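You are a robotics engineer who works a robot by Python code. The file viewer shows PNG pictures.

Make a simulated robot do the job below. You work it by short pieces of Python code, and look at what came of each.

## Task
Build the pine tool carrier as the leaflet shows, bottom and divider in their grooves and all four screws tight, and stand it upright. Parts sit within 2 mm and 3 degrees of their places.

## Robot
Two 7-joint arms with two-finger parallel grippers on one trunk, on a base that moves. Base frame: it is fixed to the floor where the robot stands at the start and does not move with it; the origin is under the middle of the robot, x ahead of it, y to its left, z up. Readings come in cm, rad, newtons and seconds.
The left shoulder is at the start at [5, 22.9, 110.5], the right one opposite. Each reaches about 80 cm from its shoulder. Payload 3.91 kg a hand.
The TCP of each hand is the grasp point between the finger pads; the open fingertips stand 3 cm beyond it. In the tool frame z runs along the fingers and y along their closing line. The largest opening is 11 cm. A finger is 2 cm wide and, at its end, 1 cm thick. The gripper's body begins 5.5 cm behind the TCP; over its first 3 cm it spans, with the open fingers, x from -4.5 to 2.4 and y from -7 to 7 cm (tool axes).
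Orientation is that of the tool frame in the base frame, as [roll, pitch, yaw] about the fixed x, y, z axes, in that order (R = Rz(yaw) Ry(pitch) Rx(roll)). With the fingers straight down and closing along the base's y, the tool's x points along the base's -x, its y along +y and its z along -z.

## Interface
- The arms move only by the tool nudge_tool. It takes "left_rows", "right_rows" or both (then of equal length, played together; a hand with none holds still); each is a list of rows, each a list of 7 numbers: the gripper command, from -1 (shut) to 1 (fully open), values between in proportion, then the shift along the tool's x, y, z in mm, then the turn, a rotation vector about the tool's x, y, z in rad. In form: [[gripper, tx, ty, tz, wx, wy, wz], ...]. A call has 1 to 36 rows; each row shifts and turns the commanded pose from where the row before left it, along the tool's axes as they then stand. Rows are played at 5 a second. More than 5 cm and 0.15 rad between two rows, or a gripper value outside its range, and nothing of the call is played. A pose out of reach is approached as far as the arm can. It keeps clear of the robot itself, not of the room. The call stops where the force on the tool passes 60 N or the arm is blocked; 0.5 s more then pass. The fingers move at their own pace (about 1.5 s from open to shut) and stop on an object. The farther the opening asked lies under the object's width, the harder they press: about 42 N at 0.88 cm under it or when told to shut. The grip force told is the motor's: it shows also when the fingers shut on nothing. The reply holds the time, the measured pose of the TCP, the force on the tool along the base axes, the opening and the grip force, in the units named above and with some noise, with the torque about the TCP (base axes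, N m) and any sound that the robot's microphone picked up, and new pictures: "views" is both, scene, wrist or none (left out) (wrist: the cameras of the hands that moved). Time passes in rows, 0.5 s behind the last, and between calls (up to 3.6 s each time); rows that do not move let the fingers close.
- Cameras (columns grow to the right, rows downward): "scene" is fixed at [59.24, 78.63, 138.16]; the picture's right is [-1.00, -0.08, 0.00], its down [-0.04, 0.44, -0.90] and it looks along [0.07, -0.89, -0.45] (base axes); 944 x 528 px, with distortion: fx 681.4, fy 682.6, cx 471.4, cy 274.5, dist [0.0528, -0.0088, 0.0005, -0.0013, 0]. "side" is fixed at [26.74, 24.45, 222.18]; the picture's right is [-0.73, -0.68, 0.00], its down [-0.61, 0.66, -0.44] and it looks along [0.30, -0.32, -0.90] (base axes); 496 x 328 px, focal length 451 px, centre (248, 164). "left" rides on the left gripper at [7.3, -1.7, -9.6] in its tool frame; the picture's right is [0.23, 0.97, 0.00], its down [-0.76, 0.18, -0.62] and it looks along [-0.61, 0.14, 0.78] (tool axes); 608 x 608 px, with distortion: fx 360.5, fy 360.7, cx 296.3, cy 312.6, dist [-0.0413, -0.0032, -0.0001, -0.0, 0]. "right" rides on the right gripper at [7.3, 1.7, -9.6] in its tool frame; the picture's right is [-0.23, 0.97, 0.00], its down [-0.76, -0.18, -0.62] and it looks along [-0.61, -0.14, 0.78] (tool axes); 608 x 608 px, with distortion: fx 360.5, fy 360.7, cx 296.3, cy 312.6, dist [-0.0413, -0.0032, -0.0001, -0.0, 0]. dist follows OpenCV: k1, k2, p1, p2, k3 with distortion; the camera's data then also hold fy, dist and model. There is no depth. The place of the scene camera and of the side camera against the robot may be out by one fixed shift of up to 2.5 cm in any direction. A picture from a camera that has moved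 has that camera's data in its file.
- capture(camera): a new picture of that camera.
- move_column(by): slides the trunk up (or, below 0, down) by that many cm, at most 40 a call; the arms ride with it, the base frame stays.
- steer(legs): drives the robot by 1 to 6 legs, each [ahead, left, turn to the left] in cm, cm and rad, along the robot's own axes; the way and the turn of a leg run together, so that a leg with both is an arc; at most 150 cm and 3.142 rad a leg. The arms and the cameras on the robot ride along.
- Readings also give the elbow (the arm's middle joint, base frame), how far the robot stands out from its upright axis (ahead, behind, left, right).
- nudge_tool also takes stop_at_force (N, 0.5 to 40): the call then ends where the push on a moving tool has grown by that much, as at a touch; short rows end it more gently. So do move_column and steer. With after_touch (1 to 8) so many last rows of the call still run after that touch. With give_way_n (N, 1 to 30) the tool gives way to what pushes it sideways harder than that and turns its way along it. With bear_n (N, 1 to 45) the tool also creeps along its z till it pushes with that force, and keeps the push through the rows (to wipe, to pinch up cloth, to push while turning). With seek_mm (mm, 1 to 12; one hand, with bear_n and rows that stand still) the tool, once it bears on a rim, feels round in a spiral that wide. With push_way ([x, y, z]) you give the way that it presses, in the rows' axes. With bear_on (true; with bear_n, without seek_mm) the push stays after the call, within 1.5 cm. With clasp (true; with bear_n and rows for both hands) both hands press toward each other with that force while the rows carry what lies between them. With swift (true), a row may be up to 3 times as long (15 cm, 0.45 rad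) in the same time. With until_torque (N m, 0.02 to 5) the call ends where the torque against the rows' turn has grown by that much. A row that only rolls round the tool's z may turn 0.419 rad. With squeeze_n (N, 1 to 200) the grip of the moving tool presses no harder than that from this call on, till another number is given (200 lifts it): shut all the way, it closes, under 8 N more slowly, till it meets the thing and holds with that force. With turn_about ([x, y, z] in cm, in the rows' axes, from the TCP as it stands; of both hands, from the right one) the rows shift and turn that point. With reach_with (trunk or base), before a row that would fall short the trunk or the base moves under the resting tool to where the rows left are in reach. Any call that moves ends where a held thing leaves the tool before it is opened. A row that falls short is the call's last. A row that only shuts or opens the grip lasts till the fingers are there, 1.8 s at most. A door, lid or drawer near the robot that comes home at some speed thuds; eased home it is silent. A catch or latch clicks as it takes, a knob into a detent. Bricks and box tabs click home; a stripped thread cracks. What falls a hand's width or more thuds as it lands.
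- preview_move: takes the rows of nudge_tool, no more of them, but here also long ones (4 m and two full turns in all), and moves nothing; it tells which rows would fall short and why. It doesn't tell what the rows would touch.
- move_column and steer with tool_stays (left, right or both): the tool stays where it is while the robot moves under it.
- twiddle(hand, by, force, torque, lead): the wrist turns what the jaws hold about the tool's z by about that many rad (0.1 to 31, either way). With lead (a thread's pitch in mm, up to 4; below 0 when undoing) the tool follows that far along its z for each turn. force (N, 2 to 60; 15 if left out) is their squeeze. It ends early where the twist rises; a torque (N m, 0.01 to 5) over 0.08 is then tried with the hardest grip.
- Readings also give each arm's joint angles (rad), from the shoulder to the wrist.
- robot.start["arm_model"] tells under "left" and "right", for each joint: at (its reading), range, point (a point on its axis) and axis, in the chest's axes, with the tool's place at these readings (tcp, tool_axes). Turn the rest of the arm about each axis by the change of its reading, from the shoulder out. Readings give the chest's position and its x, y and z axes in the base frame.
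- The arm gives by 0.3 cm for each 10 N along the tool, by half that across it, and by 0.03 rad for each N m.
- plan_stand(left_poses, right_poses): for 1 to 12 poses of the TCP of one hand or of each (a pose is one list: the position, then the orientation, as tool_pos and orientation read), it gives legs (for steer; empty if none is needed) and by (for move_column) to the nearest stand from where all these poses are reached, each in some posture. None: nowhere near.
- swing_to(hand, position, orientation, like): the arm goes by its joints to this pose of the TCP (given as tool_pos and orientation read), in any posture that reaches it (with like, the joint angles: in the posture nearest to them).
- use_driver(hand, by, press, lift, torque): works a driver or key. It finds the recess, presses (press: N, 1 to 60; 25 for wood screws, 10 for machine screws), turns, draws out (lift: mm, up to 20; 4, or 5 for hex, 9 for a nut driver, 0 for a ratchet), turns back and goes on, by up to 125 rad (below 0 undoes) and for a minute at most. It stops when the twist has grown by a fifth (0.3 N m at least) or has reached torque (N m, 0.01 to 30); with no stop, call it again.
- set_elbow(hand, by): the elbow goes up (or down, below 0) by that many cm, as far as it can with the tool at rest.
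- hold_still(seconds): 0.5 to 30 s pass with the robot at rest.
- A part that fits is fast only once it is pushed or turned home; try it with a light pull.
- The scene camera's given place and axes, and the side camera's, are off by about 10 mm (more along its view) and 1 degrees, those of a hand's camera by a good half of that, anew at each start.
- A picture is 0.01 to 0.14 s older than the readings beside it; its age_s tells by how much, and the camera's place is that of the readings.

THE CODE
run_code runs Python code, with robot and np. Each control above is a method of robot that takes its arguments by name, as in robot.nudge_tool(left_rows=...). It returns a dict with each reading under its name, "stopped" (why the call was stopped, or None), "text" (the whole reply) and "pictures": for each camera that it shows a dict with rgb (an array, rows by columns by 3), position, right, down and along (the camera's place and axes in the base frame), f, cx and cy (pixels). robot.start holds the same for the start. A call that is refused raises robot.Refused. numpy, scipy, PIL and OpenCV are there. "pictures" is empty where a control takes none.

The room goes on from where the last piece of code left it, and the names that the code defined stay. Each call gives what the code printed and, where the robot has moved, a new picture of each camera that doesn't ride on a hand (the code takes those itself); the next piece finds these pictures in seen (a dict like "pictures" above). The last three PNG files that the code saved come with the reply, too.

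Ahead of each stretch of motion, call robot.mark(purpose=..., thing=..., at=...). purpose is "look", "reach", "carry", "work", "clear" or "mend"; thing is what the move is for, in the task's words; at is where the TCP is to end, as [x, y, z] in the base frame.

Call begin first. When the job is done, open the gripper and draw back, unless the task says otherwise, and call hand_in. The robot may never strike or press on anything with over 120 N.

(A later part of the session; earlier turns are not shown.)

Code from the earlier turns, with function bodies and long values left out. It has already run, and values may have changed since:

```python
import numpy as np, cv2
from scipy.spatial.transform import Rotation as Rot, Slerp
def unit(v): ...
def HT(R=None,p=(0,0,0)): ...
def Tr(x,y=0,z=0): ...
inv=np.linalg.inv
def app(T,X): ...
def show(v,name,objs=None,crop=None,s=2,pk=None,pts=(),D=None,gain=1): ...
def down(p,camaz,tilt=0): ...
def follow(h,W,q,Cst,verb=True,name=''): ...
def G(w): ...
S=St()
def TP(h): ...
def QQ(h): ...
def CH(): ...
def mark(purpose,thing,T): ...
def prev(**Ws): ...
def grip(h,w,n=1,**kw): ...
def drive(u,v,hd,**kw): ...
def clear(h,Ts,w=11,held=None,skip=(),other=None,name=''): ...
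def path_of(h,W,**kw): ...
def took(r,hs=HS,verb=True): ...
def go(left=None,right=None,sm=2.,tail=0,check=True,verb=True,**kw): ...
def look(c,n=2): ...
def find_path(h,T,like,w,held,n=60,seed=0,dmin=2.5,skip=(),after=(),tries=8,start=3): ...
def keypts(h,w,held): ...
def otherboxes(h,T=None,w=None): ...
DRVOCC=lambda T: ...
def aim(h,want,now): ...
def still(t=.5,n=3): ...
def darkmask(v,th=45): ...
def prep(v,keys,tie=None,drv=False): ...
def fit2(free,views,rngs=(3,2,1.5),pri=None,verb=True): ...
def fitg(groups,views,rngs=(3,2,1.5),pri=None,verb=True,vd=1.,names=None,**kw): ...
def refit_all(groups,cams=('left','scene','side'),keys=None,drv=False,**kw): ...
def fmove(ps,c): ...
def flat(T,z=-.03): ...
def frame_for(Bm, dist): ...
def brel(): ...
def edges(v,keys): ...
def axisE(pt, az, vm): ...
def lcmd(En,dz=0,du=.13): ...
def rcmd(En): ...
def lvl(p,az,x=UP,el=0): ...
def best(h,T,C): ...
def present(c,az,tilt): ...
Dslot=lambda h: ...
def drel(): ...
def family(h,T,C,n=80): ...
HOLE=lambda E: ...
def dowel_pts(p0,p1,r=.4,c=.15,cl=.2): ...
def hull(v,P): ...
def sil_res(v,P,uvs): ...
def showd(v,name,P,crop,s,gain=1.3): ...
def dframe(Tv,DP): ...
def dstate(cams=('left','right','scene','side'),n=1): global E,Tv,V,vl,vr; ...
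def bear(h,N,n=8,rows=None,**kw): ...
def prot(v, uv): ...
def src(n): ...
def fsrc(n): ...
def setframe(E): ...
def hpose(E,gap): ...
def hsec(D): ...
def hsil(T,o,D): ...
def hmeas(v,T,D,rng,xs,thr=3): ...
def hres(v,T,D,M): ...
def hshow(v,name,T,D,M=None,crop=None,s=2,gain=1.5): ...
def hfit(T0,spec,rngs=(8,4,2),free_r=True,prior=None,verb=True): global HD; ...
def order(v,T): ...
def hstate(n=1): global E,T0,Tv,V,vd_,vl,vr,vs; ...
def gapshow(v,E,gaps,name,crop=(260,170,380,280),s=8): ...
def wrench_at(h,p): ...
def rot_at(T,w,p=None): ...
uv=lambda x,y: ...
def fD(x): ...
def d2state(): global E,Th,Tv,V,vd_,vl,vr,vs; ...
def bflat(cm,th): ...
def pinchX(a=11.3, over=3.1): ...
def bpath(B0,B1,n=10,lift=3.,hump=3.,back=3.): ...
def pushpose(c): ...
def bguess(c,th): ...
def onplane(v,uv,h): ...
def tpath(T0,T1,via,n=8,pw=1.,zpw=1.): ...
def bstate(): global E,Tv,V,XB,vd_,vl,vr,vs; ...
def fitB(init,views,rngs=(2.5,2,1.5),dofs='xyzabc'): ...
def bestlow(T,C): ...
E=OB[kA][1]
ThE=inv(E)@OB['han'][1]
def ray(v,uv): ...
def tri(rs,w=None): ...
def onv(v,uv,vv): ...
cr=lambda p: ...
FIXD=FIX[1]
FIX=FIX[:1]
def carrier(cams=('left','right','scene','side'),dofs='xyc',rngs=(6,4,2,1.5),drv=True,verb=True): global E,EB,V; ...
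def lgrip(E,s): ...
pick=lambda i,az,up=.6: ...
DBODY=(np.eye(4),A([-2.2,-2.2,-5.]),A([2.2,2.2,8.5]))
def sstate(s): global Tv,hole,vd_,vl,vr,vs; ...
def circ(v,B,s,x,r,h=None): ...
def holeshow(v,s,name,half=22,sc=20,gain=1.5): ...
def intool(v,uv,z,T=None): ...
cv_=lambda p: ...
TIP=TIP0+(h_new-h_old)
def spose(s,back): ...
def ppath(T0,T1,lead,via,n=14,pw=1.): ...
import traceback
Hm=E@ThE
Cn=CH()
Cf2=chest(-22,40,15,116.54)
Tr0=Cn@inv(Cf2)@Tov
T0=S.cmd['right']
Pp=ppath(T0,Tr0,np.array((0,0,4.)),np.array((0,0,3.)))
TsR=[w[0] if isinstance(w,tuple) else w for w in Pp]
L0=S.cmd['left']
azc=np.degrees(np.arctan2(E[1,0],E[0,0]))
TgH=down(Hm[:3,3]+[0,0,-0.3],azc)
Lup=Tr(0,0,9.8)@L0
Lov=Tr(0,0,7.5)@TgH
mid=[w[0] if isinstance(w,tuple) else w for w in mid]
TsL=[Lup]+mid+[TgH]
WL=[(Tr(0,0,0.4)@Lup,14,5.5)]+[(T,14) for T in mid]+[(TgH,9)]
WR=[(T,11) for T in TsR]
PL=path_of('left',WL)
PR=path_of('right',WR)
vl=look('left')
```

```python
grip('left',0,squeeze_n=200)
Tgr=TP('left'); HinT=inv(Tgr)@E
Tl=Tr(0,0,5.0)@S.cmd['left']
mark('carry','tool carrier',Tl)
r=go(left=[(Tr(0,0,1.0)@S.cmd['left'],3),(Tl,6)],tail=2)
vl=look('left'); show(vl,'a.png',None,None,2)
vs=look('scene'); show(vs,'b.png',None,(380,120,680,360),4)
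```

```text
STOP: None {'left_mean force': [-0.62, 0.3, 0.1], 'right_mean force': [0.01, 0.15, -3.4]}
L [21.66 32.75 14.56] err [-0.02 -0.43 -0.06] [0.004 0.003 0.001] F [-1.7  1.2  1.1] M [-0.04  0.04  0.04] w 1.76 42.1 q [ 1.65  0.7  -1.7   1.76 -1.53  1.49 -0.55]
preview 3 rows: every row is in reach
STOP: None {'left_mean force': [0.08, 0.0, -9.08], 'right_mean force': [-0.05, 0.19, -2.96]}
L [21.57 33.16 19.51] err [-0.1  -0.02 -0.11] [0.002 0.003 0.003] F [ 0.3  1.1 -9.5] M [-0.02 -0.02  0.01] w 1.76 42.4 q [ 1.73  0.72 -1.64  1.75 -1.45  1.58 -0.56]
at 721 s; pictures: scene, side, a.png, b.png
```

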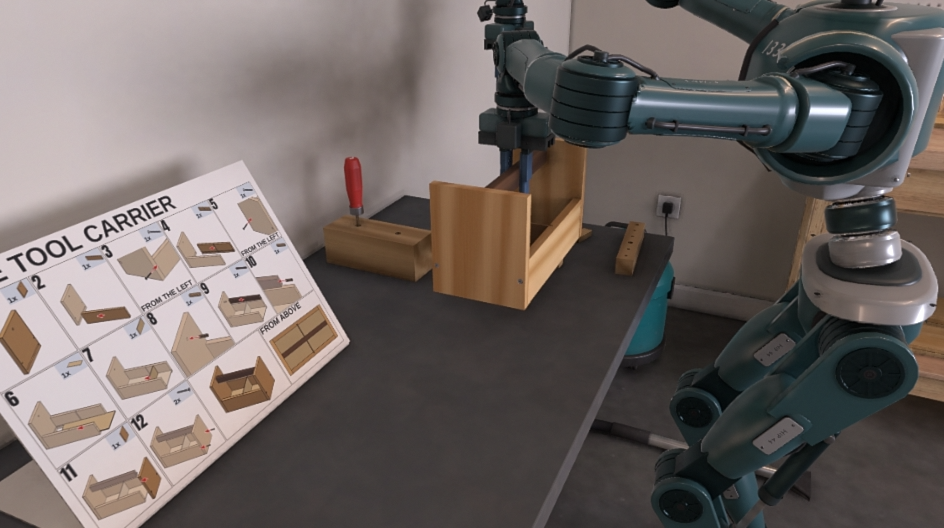

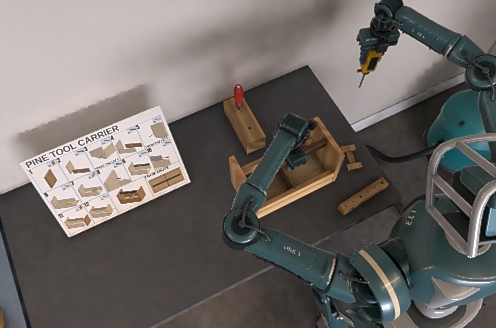

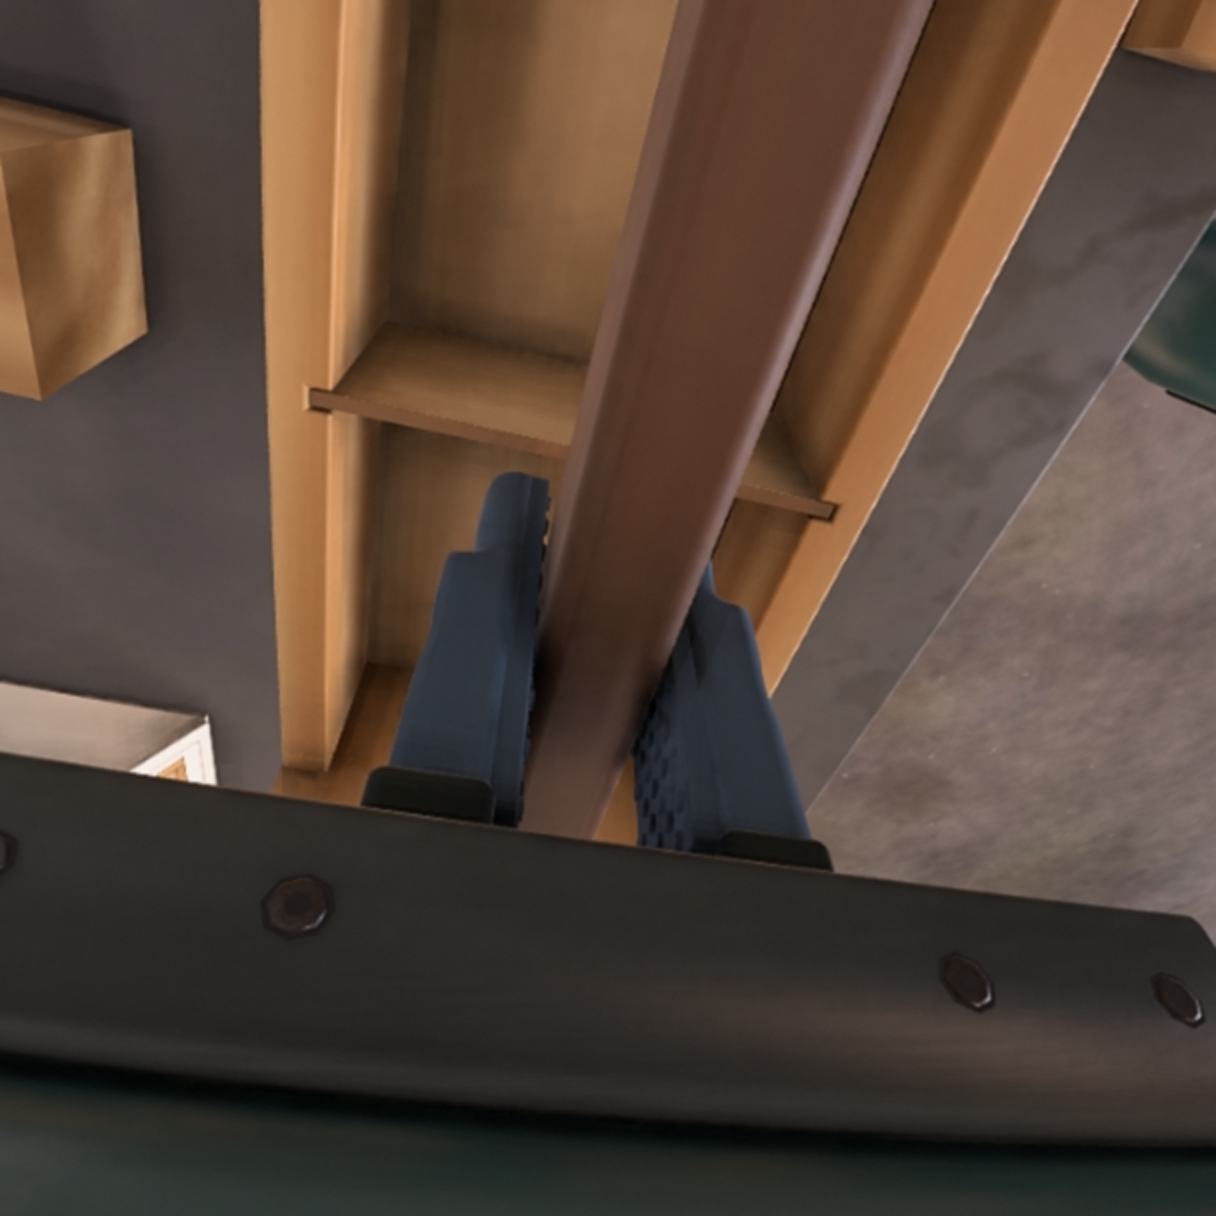

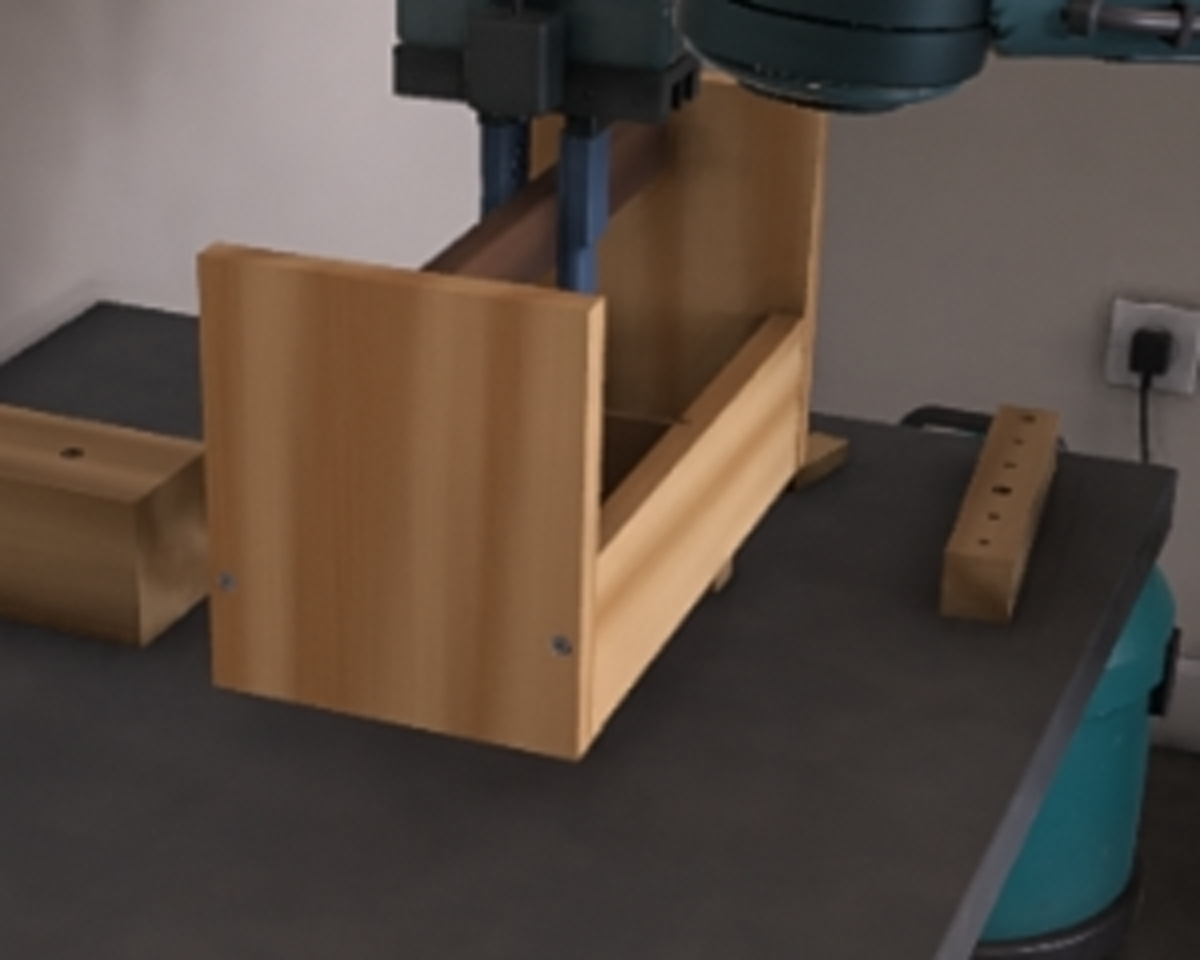

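```python
Cn=CH()
pre={h:inv(Cn)@S.cmd[h] for h in ('left','right')}
mark('carry','tool carrier',Cf2@inv(Cn)@TP('left'))
r=drive(-22,40,15)
still()
print(np.round(CH(),2))
for h in ('left','right'):
    print(h,np.round(TP(h),2), np.round((CH()@pre[h])[:3,3],2))
    S.cmd[h]=TP(h)
vr=look('right'); vl=look('left')
show(vr,'a.png',None,None,2,pts=[np.array([43.3,34.8,7.1])]); show(vl,'b.png',None,None,2)
```

```text
L [18.79 67.77 19.76]  F [ -0.8   0.1 -10.1] M [-0.04 -0.04 -0.04] w 1.76 41.9 q [ 1.73  0.72 -1.64  1.76 -1.45  1.58 -0.56]
R [43.56 33.54 27.89]  F [-0.   0.9 -3.2] M [ 0.04 -0.01 -0.01] w 4.17 42.0 q [ 2.    0.3  -2.18  0.76 -0.95  1.56  0.64]
chest [-21.82  39.62  34.36] 14.43
{'left': array([ 0.1,  0.5, -9.2]), 'right': array([ 0.3,  0.2, -3.2])}
[[  0.97  -0.25   0.   -21.87]
 [  0.25   0.97   0.    39.68]
 [ -0.    -0.     1.    34.41]
 [  0.     0.     0.     1.  ]]
left [[ 0.22 -0.97 -0.   18.85]
 [-0.97 -0.22 -0.   67.84]
 [ 0.    0.   -1.   19.63]
 [ 0.    0.    0.    1.  ]] [18.85 67.62 19.71]
right [[ 1.   -0.06 -0.   43.57]
 [-0.06 -1.    0.   33.8 ]
 [-0.   -0.   -1.   27.89]
 [ 0.    0.    0.    1.  ]] [43.33 33.61 28.08]
at 726 s; pictures: scene, side, a.png, b.png
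```

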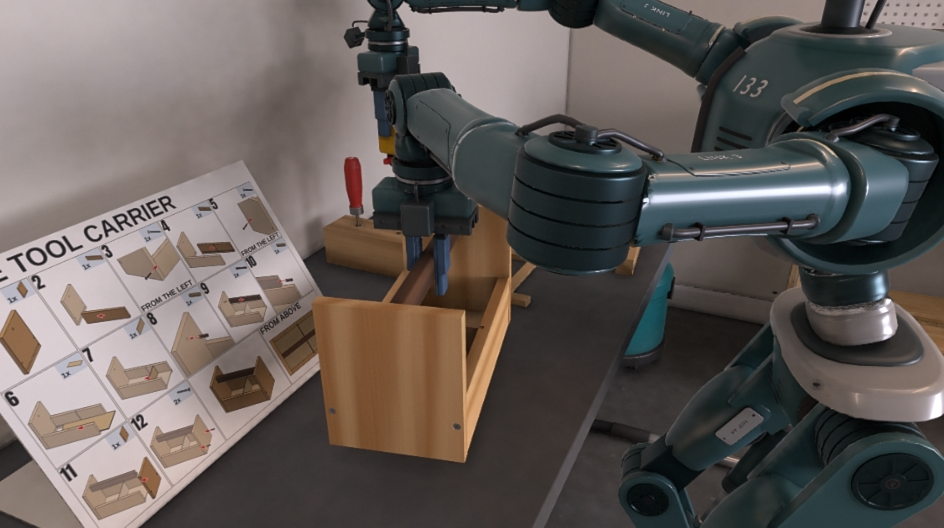

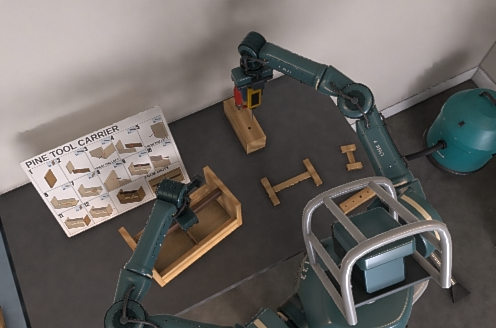

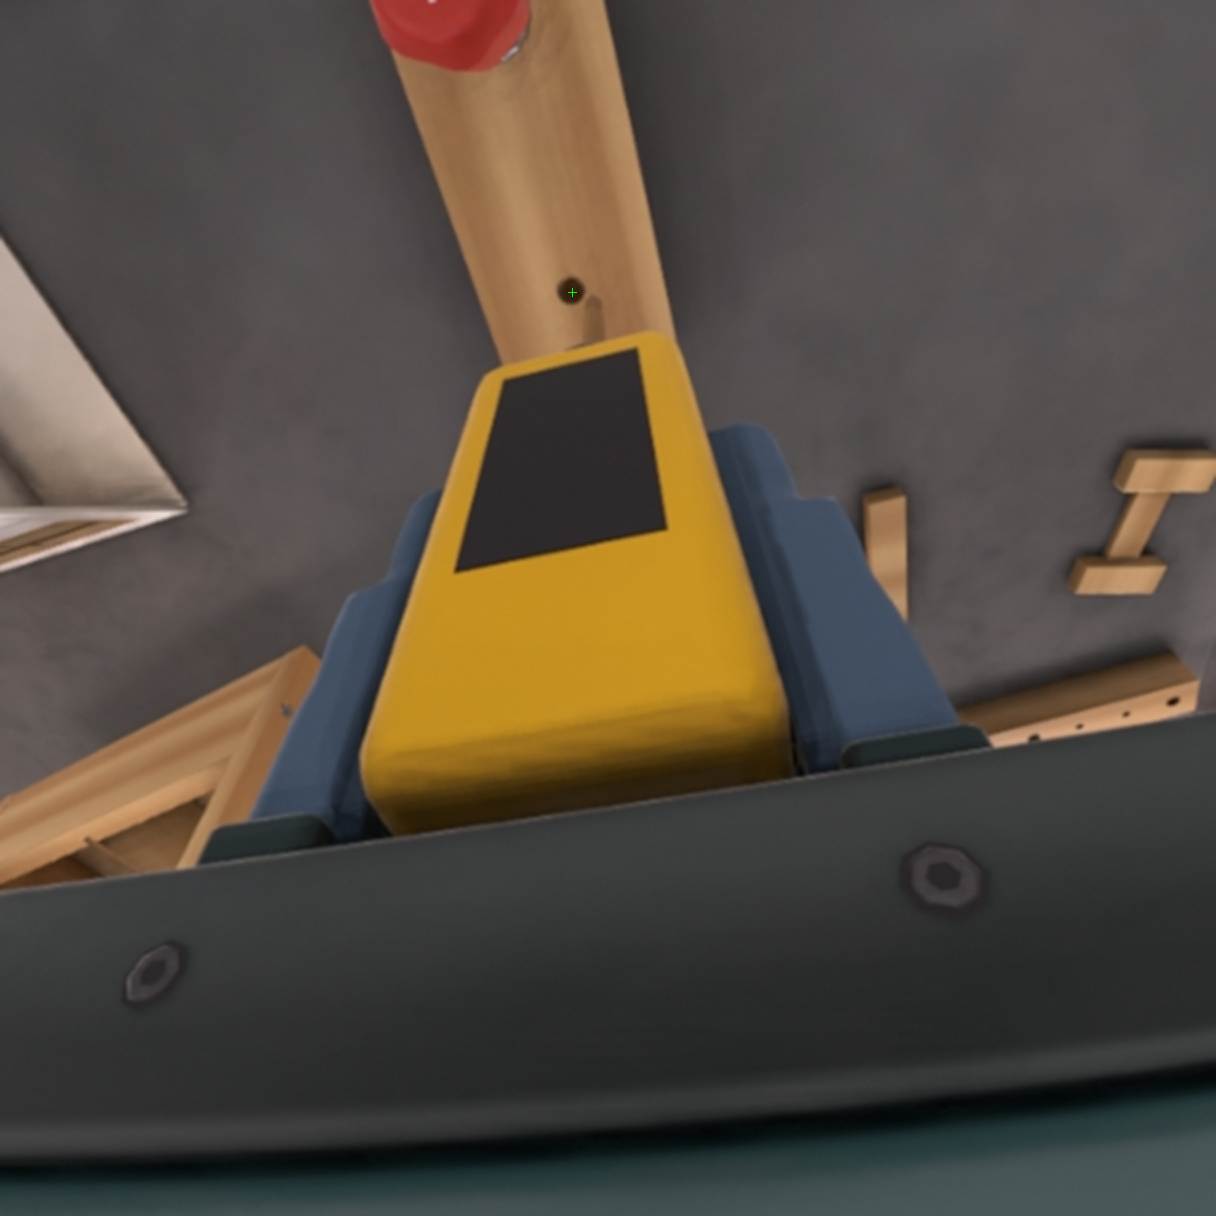

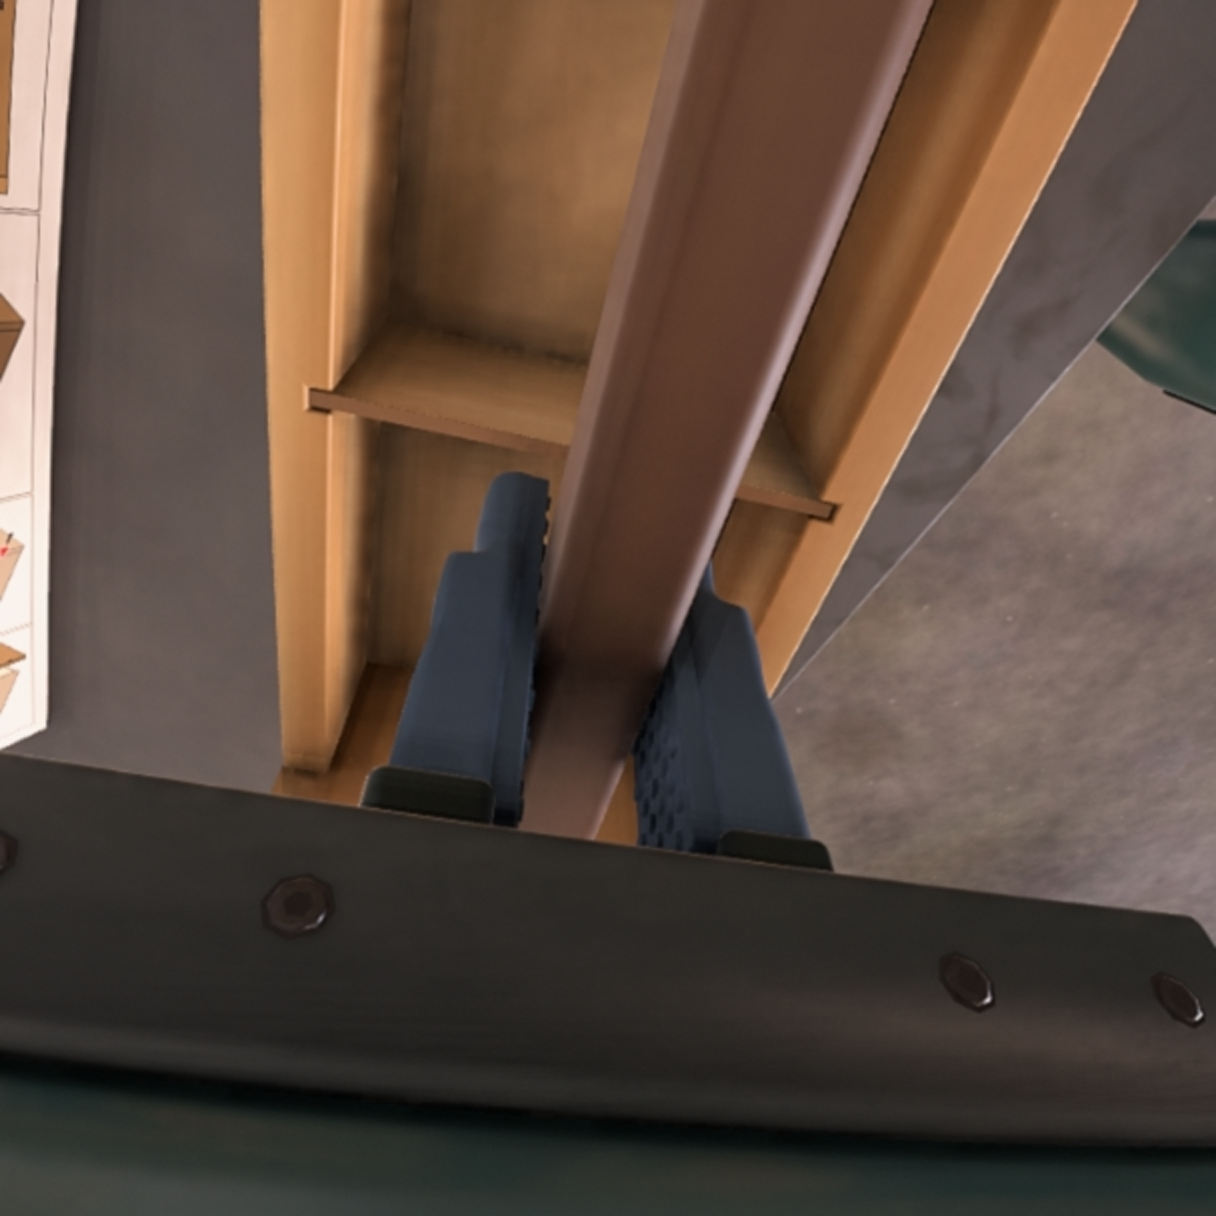

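```python
hp=onplane(vr,(571/2-0.25,290.5/2-0.25),7.1); print('hole',np.round(hp,2))
ax=unit(np.array([0.025,0.005,1.0]))
Rd=down((0,0,0),-3)[:3,:3]
cur_ax=Rd@ax; w=np.cross(cur_ax,[0,0,-1.0]); Rd=Rot.from_rotvec(w).as_matrix()@Rd
print(np.round(Rd,3),np.round(Rd@ax,3))
def tipat(p): return HT(Rd,np.array(p)-Rd@np.array(TIP))
Tp=tipat([hp[0],hp[1],7.9]); print(np.round(Tp[:3,3],2))
Ld=Tr(0,0,14.2-S.cmd['left'][2,3])@S.cmd['left']
mark('carry','tool carrier',Tr(0,0,0.35)@Ld)
r=go(left=[(Tr(0,0,1.0)@Ld,2.5),(Ld,1.0)],right=[(Tp,2.5)],stop_at_force=6)
still()
print(np.round(TP('left')[:3,3],2), np.round(app(TP('right'),np.array(TIP)),2))
vr=look('right')
show(vr,'a.png',None,(256,106,336,186),11,pts=[hp,app(TP('right'),np.array(TIP))],gain=1.4)
```

```text
hole [43.35 34.83  7.1 ]
[[ 0.998 -0.052 -0.025]
 [-0.052 -0.999  0.006]
 [-0.025 -0.005 -1.   ]] [ 0. -0. -1.]
[43.56 34.75 25.12]
preview 5 rows: every row is in reach
L [18.88 67.72 14.57] err [ 0.03 -0.13  0.37] [0.002 0.    0.   ] F [ 0.2 -0.3 -4.6] M [ 0.02  0.07 -0.04] w 1.76 41.6 q [ 1.64  0.72 -1.68  1.76 -1.54  1.5  -0.55]
R [43.5  34.63 25.19] err [-0.07 -0.12  0.07] [-0.003 -0.004  0.004] F [-0.3 -0.  -3.4] M [0.02 0.01 0.  ] w 4.17 41.5 q [ 1.95  0.28 -2.18  0.75 -0.95  1.54  0.64]
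{'left': array([-0.3, -0.8, -5. ]), 'right': array([ 0.1, -0.4, -3.1])}
[18.87 67.71 14.57] [43.31 34.69  7.95]
at 731 s; pictures: scene, side, a.png
```

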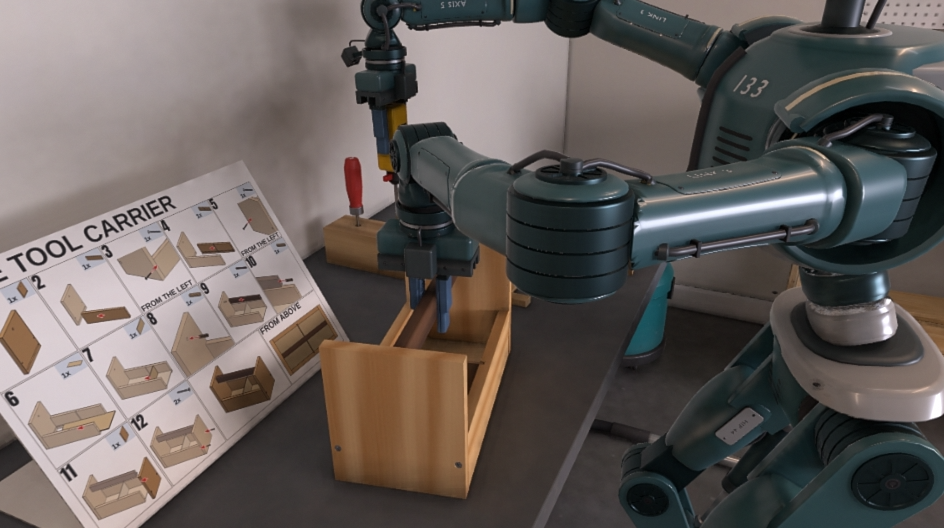

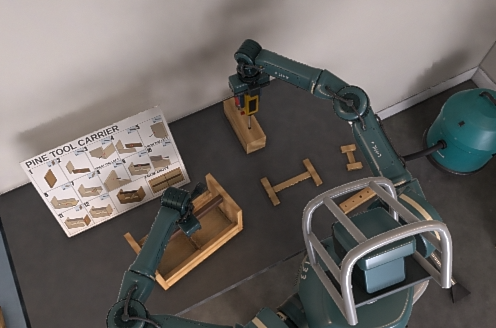

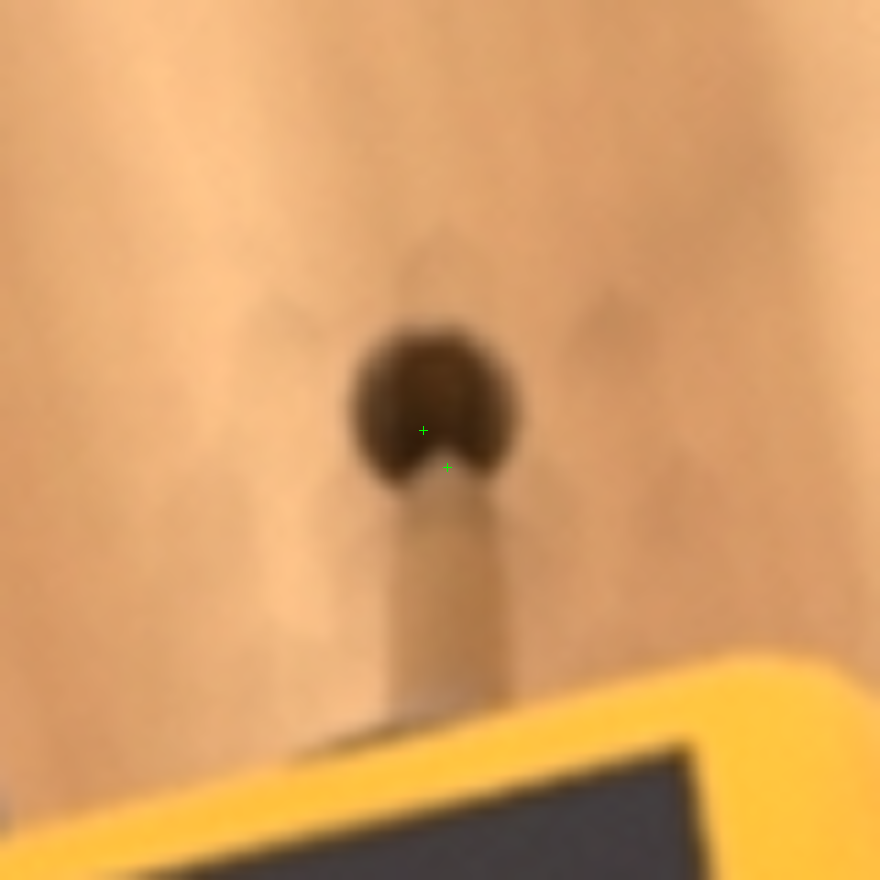

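```python
hp2=onplane(vr,(256+435/11-0.5,106+410/11-0.5),7.1); tp_=app(TP('right'),np.array(TIP))
tv=onplane(vr,(256+447/11-0.5,106+465/11-0.5),tp_[2])
d=hp2-tv; d[2]=0; print(np.round(hp2,2),np.round(tv,2),np.round(d,2))
C0=S.cmd['right']
T1=Tr(d[0],d[1],-0.5)@C0
T2=Tr(d[0],d[1],-6.6)@C0
T3=Tr(d[0],d[1],17.55-C0[2,3])@C0
mark('carry','driver',Tr(0,0,0.4)@T3)
r=go(right=[(T1,2),(T2,2.5),(T3,1.0)],stop_at_force=4)
still()
print(np.round(TP('right')[:3,3],2), np.round(app(TP('right'),np.array(TIP)),2))
vr=look('right'); show(vr,'a.png',None,None,2)
```

```text
[43.45 34.72  7.1 ] [43.33 34.68  7.95] [0.12 0.04 0.  ]
preview 6 rows: every row is in reach
STOP stopped in row 6 (right hand): the force on the tool changed by as much as was asked; the commanded pose now l
R [43.69 34.55 18.01] err [-0.   -0.24 -0.  ] [0.002 0.002 0.003] F [ 0.5 -0.  -1.7] M [ 0.03 -0.12 -0.02] w 4.17 41.5 q [ 1.83  0.32 -2.14  0.82 -1.03  1.42  0.68]
{'left': array([-0.4, -0.4, -8.5]), 'right': array([ 0.1,  2. , -1.5])}
[43.69 34.54 18.01] [43.38 34.71  0.79]
at 736 s; pictures: scene, side, a.png
```

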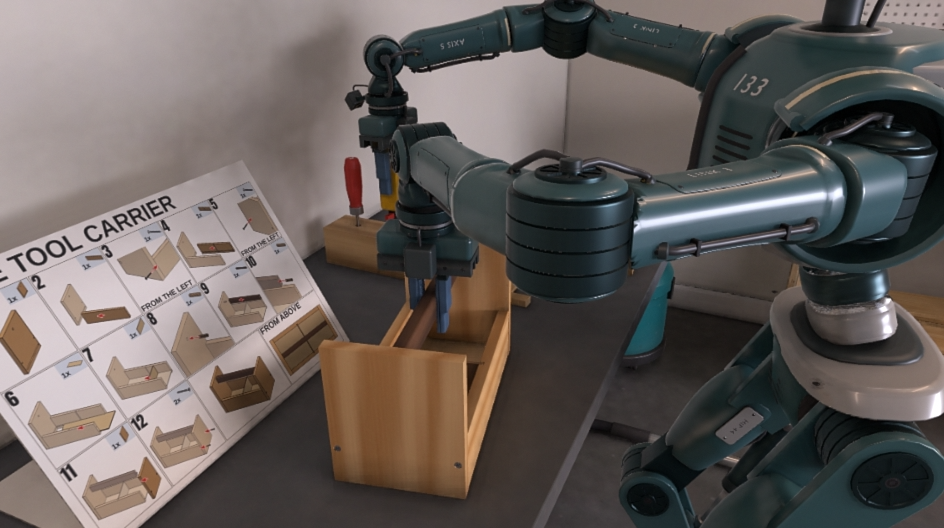

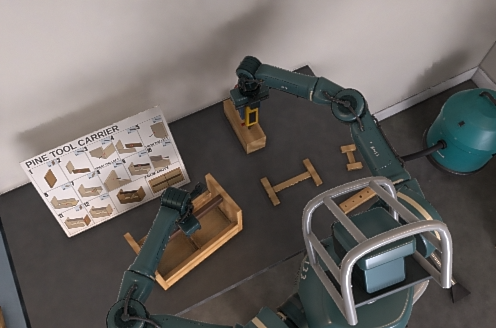

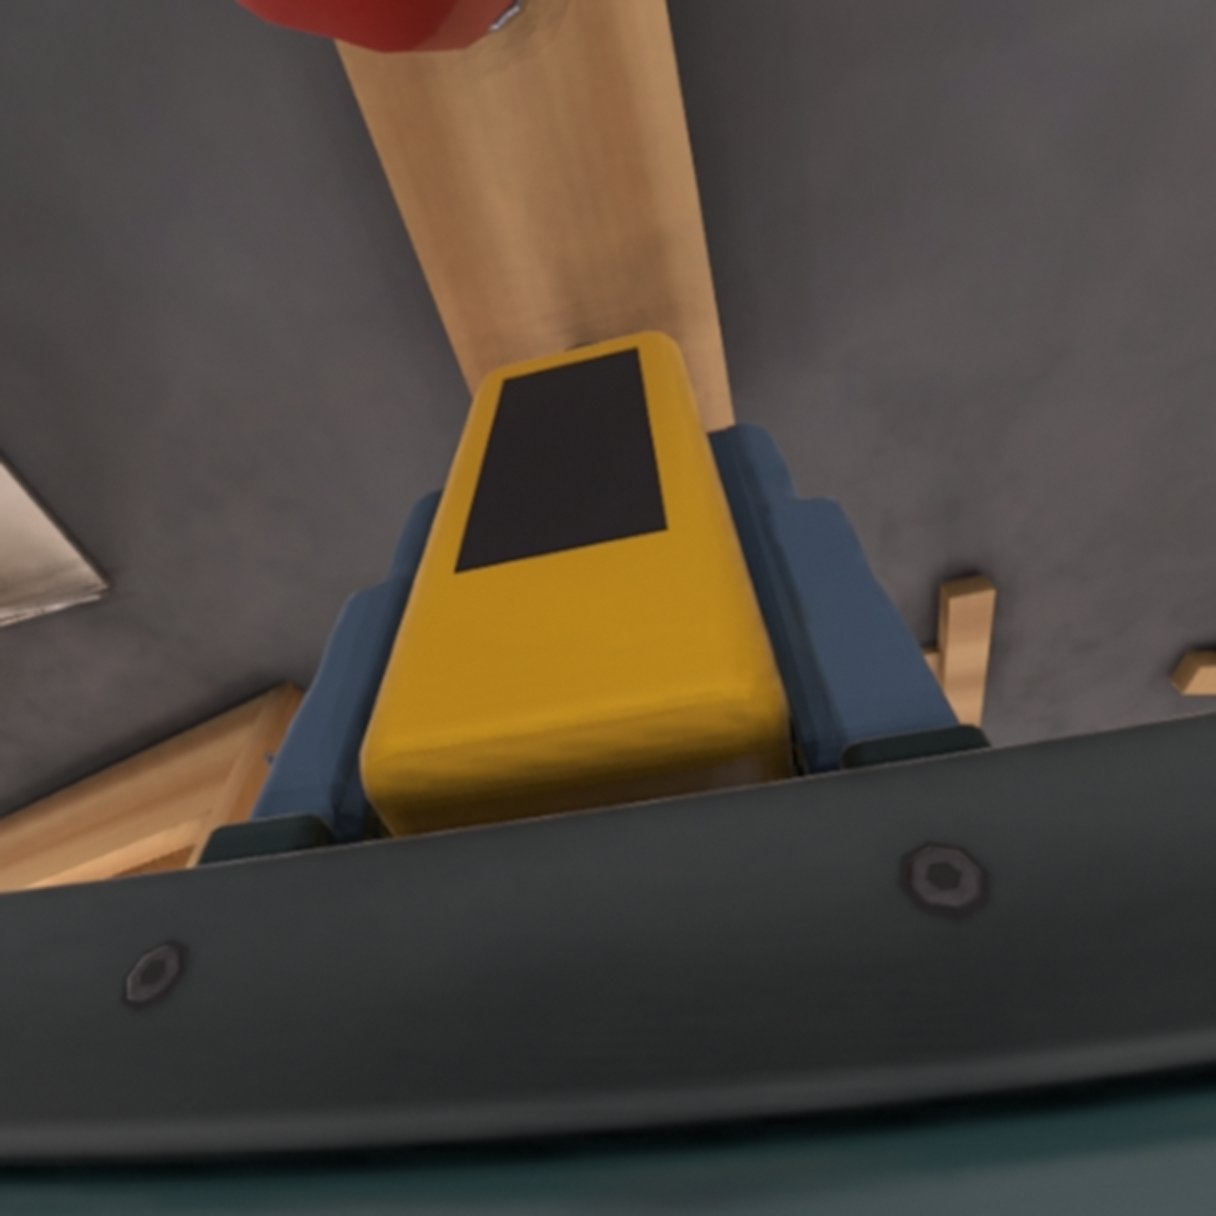

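```python
print(np.round(TP('left')[:3,3],2), np.round(S.cmd['left'][:3,3],2))
Ld2=Tr(0,0,-0.4)@S.cmd['left']
mark('carry','tool carrier',TP('left'))
r=go(left=[(Ld2,-3)],stop_at_force=9,tail=2)
print(np.round(TP('left')[:3,3],2))
```

```text
[18.9  67.77 14.57] [18.85 67.84 14.2 ]
preview 5 rows: every row is in reach
STOP stopped in row 6 (left hand): the force on the tool changed by as much as was asked; the commanded pose now li
L [18.86 67.71 14.57] err [ 0.01 -0.13  0.77] [ 0.003 -0.    -0.001] F [-0.7 -1.  -6.3] M [ 0.03 -0.01  0.  ] w 1.76 41.8 q [ 1.63  0.72 -1.68  1.76 -1.54  1.5  -0.55]
[18.86 67.71 14.57]
at 738 s; pictures: scene, side
```

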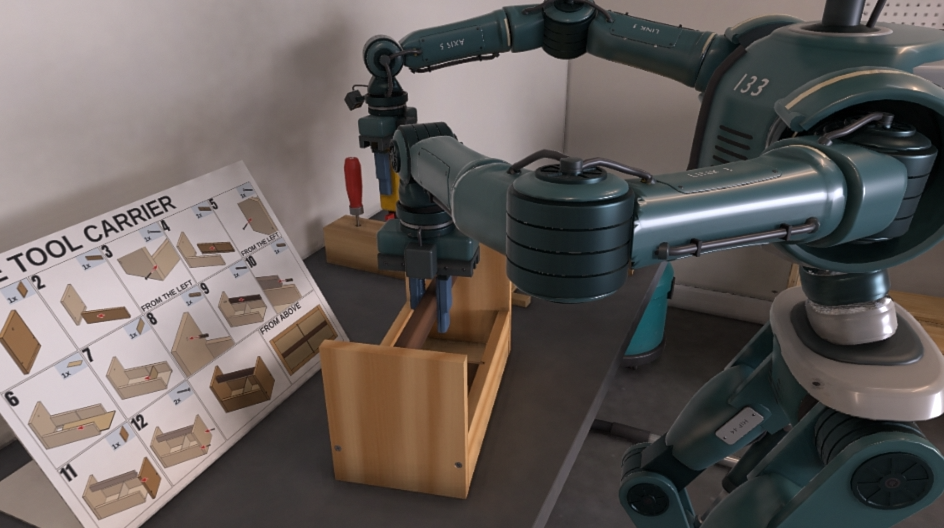

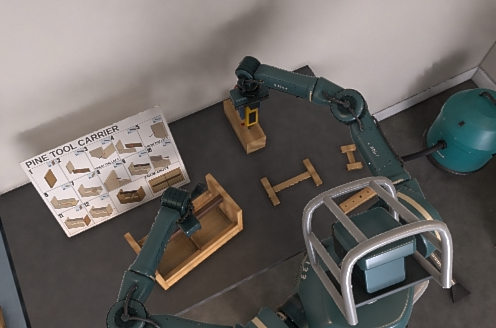

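```python
S.cmd['left']=TP('left'); S.cmd['right']=TP('right')
Tfin=TP('left')
Lu=Tr(0,0,8.5)@S.cmd['left']; Lb=Tr(-5,2,16)@S.cmd['left']
Ru=Tr(0,0,10.8)@S.cmd['right']; Rb=Tr(-12,-9,14)@S.cmd['right']
WL=[(Lu,8),(Lb,10)]; WR=[(Ru,9),(Rb,14)]
print(prev(left=WL,right=WR))
mark('clear','tool carrier',Lb)
r=robot.nudge_tool(left_rows=[[G(6.0),0,0,0,0,0,0]],right_rows=[[G(6.8),0,0,0,0,0,0]]); took(r)
S.g['left']=G(6.0); S.g['right']=G(6.8)
print(r['text'][-300:])
vr=look('right'); show(vr,'a.png',None,None,1.5)
vl=look('left'); show(vl,'b.png',None,None,1.5)
```

```text
preview 5 rows: every row is in reach
True
STOP: None {'left_mean force': [-0.09, -0.03, -0.93], 'right_mean force': [-0.04, -0.01, -0.2]}
L [18.85 67.65 14.45] err [-0.01 -0.06 -0.12] [ 0.    -0.002 -0.   ] F [0.4 0.5 0.3] M [ 0.02 -0.    0.  ] w 5.96 0.1 q [ 1.63  0.72 -1.68  1.77 -1.54  1.49 -0.55]
R [43.63 34.67 18.04] err [ 0.01  0.01 -0.03] [ 0.     0.002 -0.   ] F [ 0.   0.8 -0.4] M [-0.02 -0.02  0.02] w 6.79 0.2 q [ 1.82  0.31 -2.14  0.8  -1.03  1.42  0.67]
low a turn about the tool's z of: [2.443, -3.665]
trunk travel left (down, up): [-38.6, 11.7]
robot x, y, heading: [20.96, -5.22, -0.1]
stands out: [71.6, 29.5, 48.1, 38.0]
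chest position: [21.03, -5.01, 116.67]
chest axes: [[0.9948, -0.102, -0.0001], [0.102, 0.9948, -0.0001], [0.0001, 0.0001, 1.0]]
at 739 s; pictures: scene, side, a.png, b.png
```

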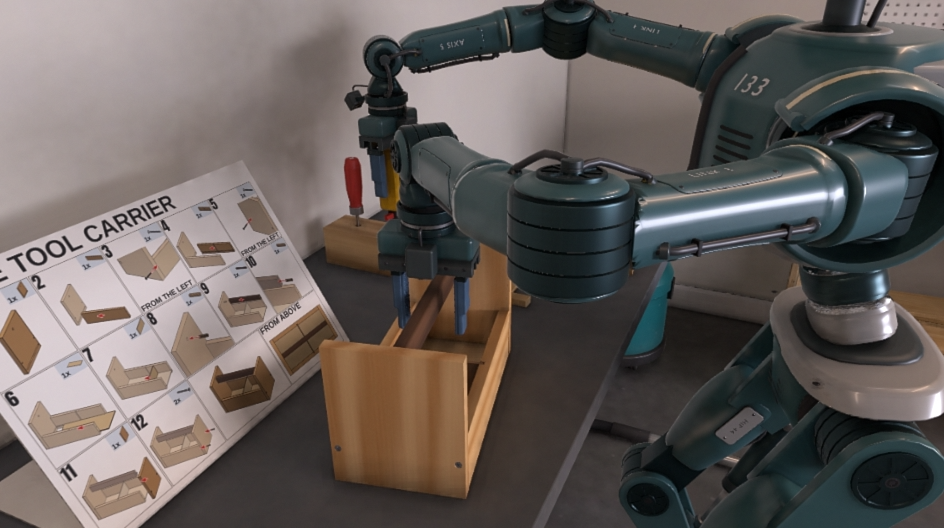

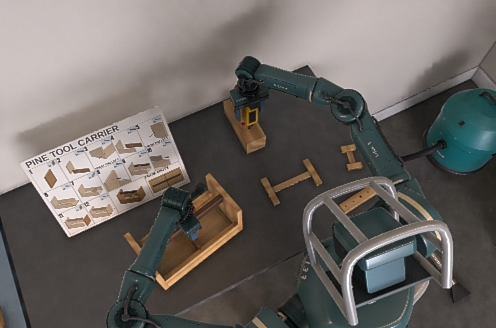

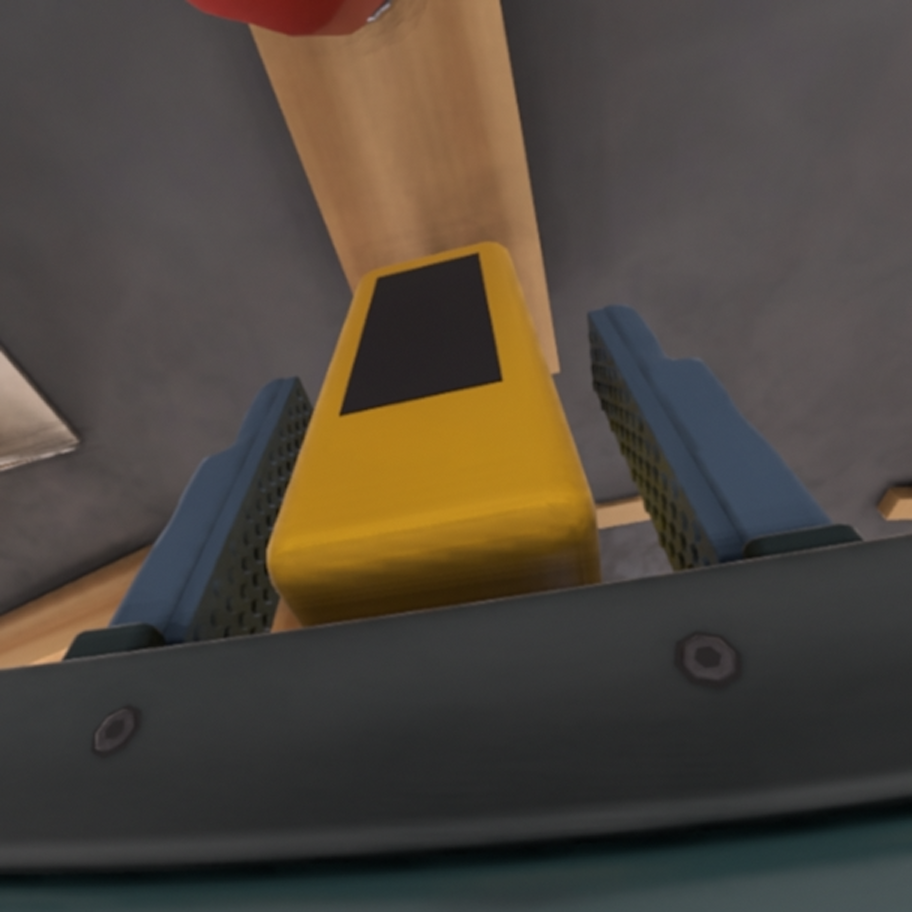

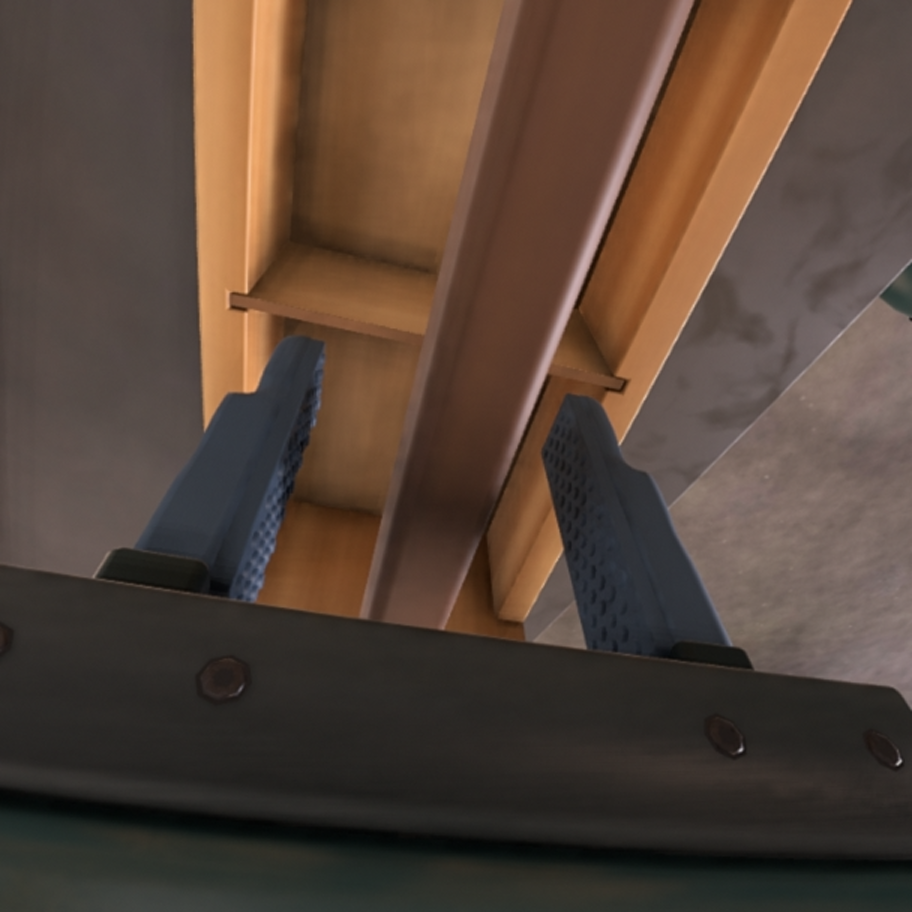

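```python
FIX=FIX+[FIXD]
Ru=Tr(0,0,11.5)@S.cmd['right']; Rb=Tr(-12,-9,14)@S.cmd['right']
WL=[(Lu,7),(Lb,8)]; WR=[(Ru,8),(Rb,12)]
PR=path_of('right',WR); PL=path_of('left',WL)
R0=S.cmd['right'][:3,3]; L0_=S.cmd['left'][:3,3]
dR=np.array([T[:3,3]-R0 for T in PR]); dL=np.array([T[:3,3]-L0_ for T in PL])
print(np.round(dR,1).tolist()); print(np.round(dL,1).tolist())
okR=all(np.hypot(*d[:2])<0.3 for d in dR if d[2]<9.3); okL=all(np.hypot(*d[:2])<0.5 for d in dL if d[2]<6.5)
print(okR,okL)
if okR and okL:
    r=go(left=WL,right=WR,tail=1)
    still()
    vr=look('right'); show(vr,'a.png',None,None,2)
    vl=look('left'); show(vl,'b.png',None,None,2)
```

```text
[[0.0, 0.0, 0.0], [0.0, -0.0, 2.0], [-0.5, -0.4, 6.9], [-4.4, -3.3, 11.6], [-9.7, -7.3, 13.5], [-12.0, -9.0, 14.0]]
[[0.0, 0.0, 0.0], [0.0, -0.0, 1.5], [-0.2, 0.1, 5.5], [-1.9, 0.8, 10.8], [-4.1, 1.6, 14.6], [-5.0, 2.0, 16.0]]
False True
at 739 s; pictures: none, as the robot has not moved
```

```python
WL=[(Lu,1.8),(Lb,1.8)]; WR=[(Ru,2.0),(Rb,3.0)]
PR=path_of('right',WR); PL=path_of('left',WL)
dR=np.array([T[:3,3]-R0 for T in PR]); dL=np.array([T[:3,3]-L0_ for T in PL])
print(np.round(dR,1).tolist()); print(np.round(dL,1).tolist())
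okR=all(np.hypot(*d[:2])<0.3 for d in dR if d[2]<9.3); okL=all(np.hypot(*d[:2])<0.5 for d in dL if d[2]<6.5)
print(okR,okL)
if okR and okL:
    mark('clear','tool carrier',Lb)
    r=go(left=WL,right=WR,tail=1)
    still()
    vr=look('right'); show(vr,'a.png',None,None,2)
    vl=look('left'); show(vl,'b.png',None,None,2)
```

```text
[[0.0, 0.0, 0.0], [0.0, -0.0, 0.5], [0.0, -0.0, 2.0], [0.0, -0.0, 3.9], [0.0, -0.0, 5.9], [0.0, -0.0, 7.9], [-0.0, -0.0, 9.8], [-0.8, -0.6, 11.3], [-2.7, -2.0, 12.1], [-5.0, -3.8, 12.5], [-7.3, -5.5, 13.0], [-9.7, -7.3, 13.5], [-11.4, -8.5, 13.9], [-12.0, -9.0, 14.0]]
[[0.0, 0.0, 0.0], [0.0, -0.0, 0.5], [0.0, -0.0, 1.8], [0.0, -0.0, 3.5], [0.0, -0.0, 5.3], [-0.0, 0.0, 7.1], [-0.4, 0.1, 8.7], [-1.2, 0.5, 10.2], [-2.1, 0.8, 11.7], [-3.1, 1.2, 13.1], [-4.0, 1.6, 14.6], [-4.7, 1.9, 15.6], [-5.0, 2.0, 16.0]]
True True
preview 13 rows: every row is in reach
L [14.01 69.7  30.56] err [ 0.15 -0.01 -0.01] [ 0.    -0.002 -0.   ] F [ 0.5  0.4 -0.5] M [0.02 0.03 0.01] w 5.96 0.0 q [ 1.92  0.83 -1.52  1.83 -1.26  1.8  -0.55]
R [31.57 25.57 31.98] err [-0.06 -0.09 -0.09] [ 0.007 -0.     0.002] F [0.8 0.4 0.2] M [-0.02  0.02  0.02] w 6.79 0.0 q [ 2.31  0.77 -2.13  1.52 -1.03  1.6   0.91]
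{'left': array([ 0.1, -0.1,  0.2]), 'right': array([0.1, 0.2, 0.2])}
at 745 s; pictures: scene, side, a.png, b.png
```

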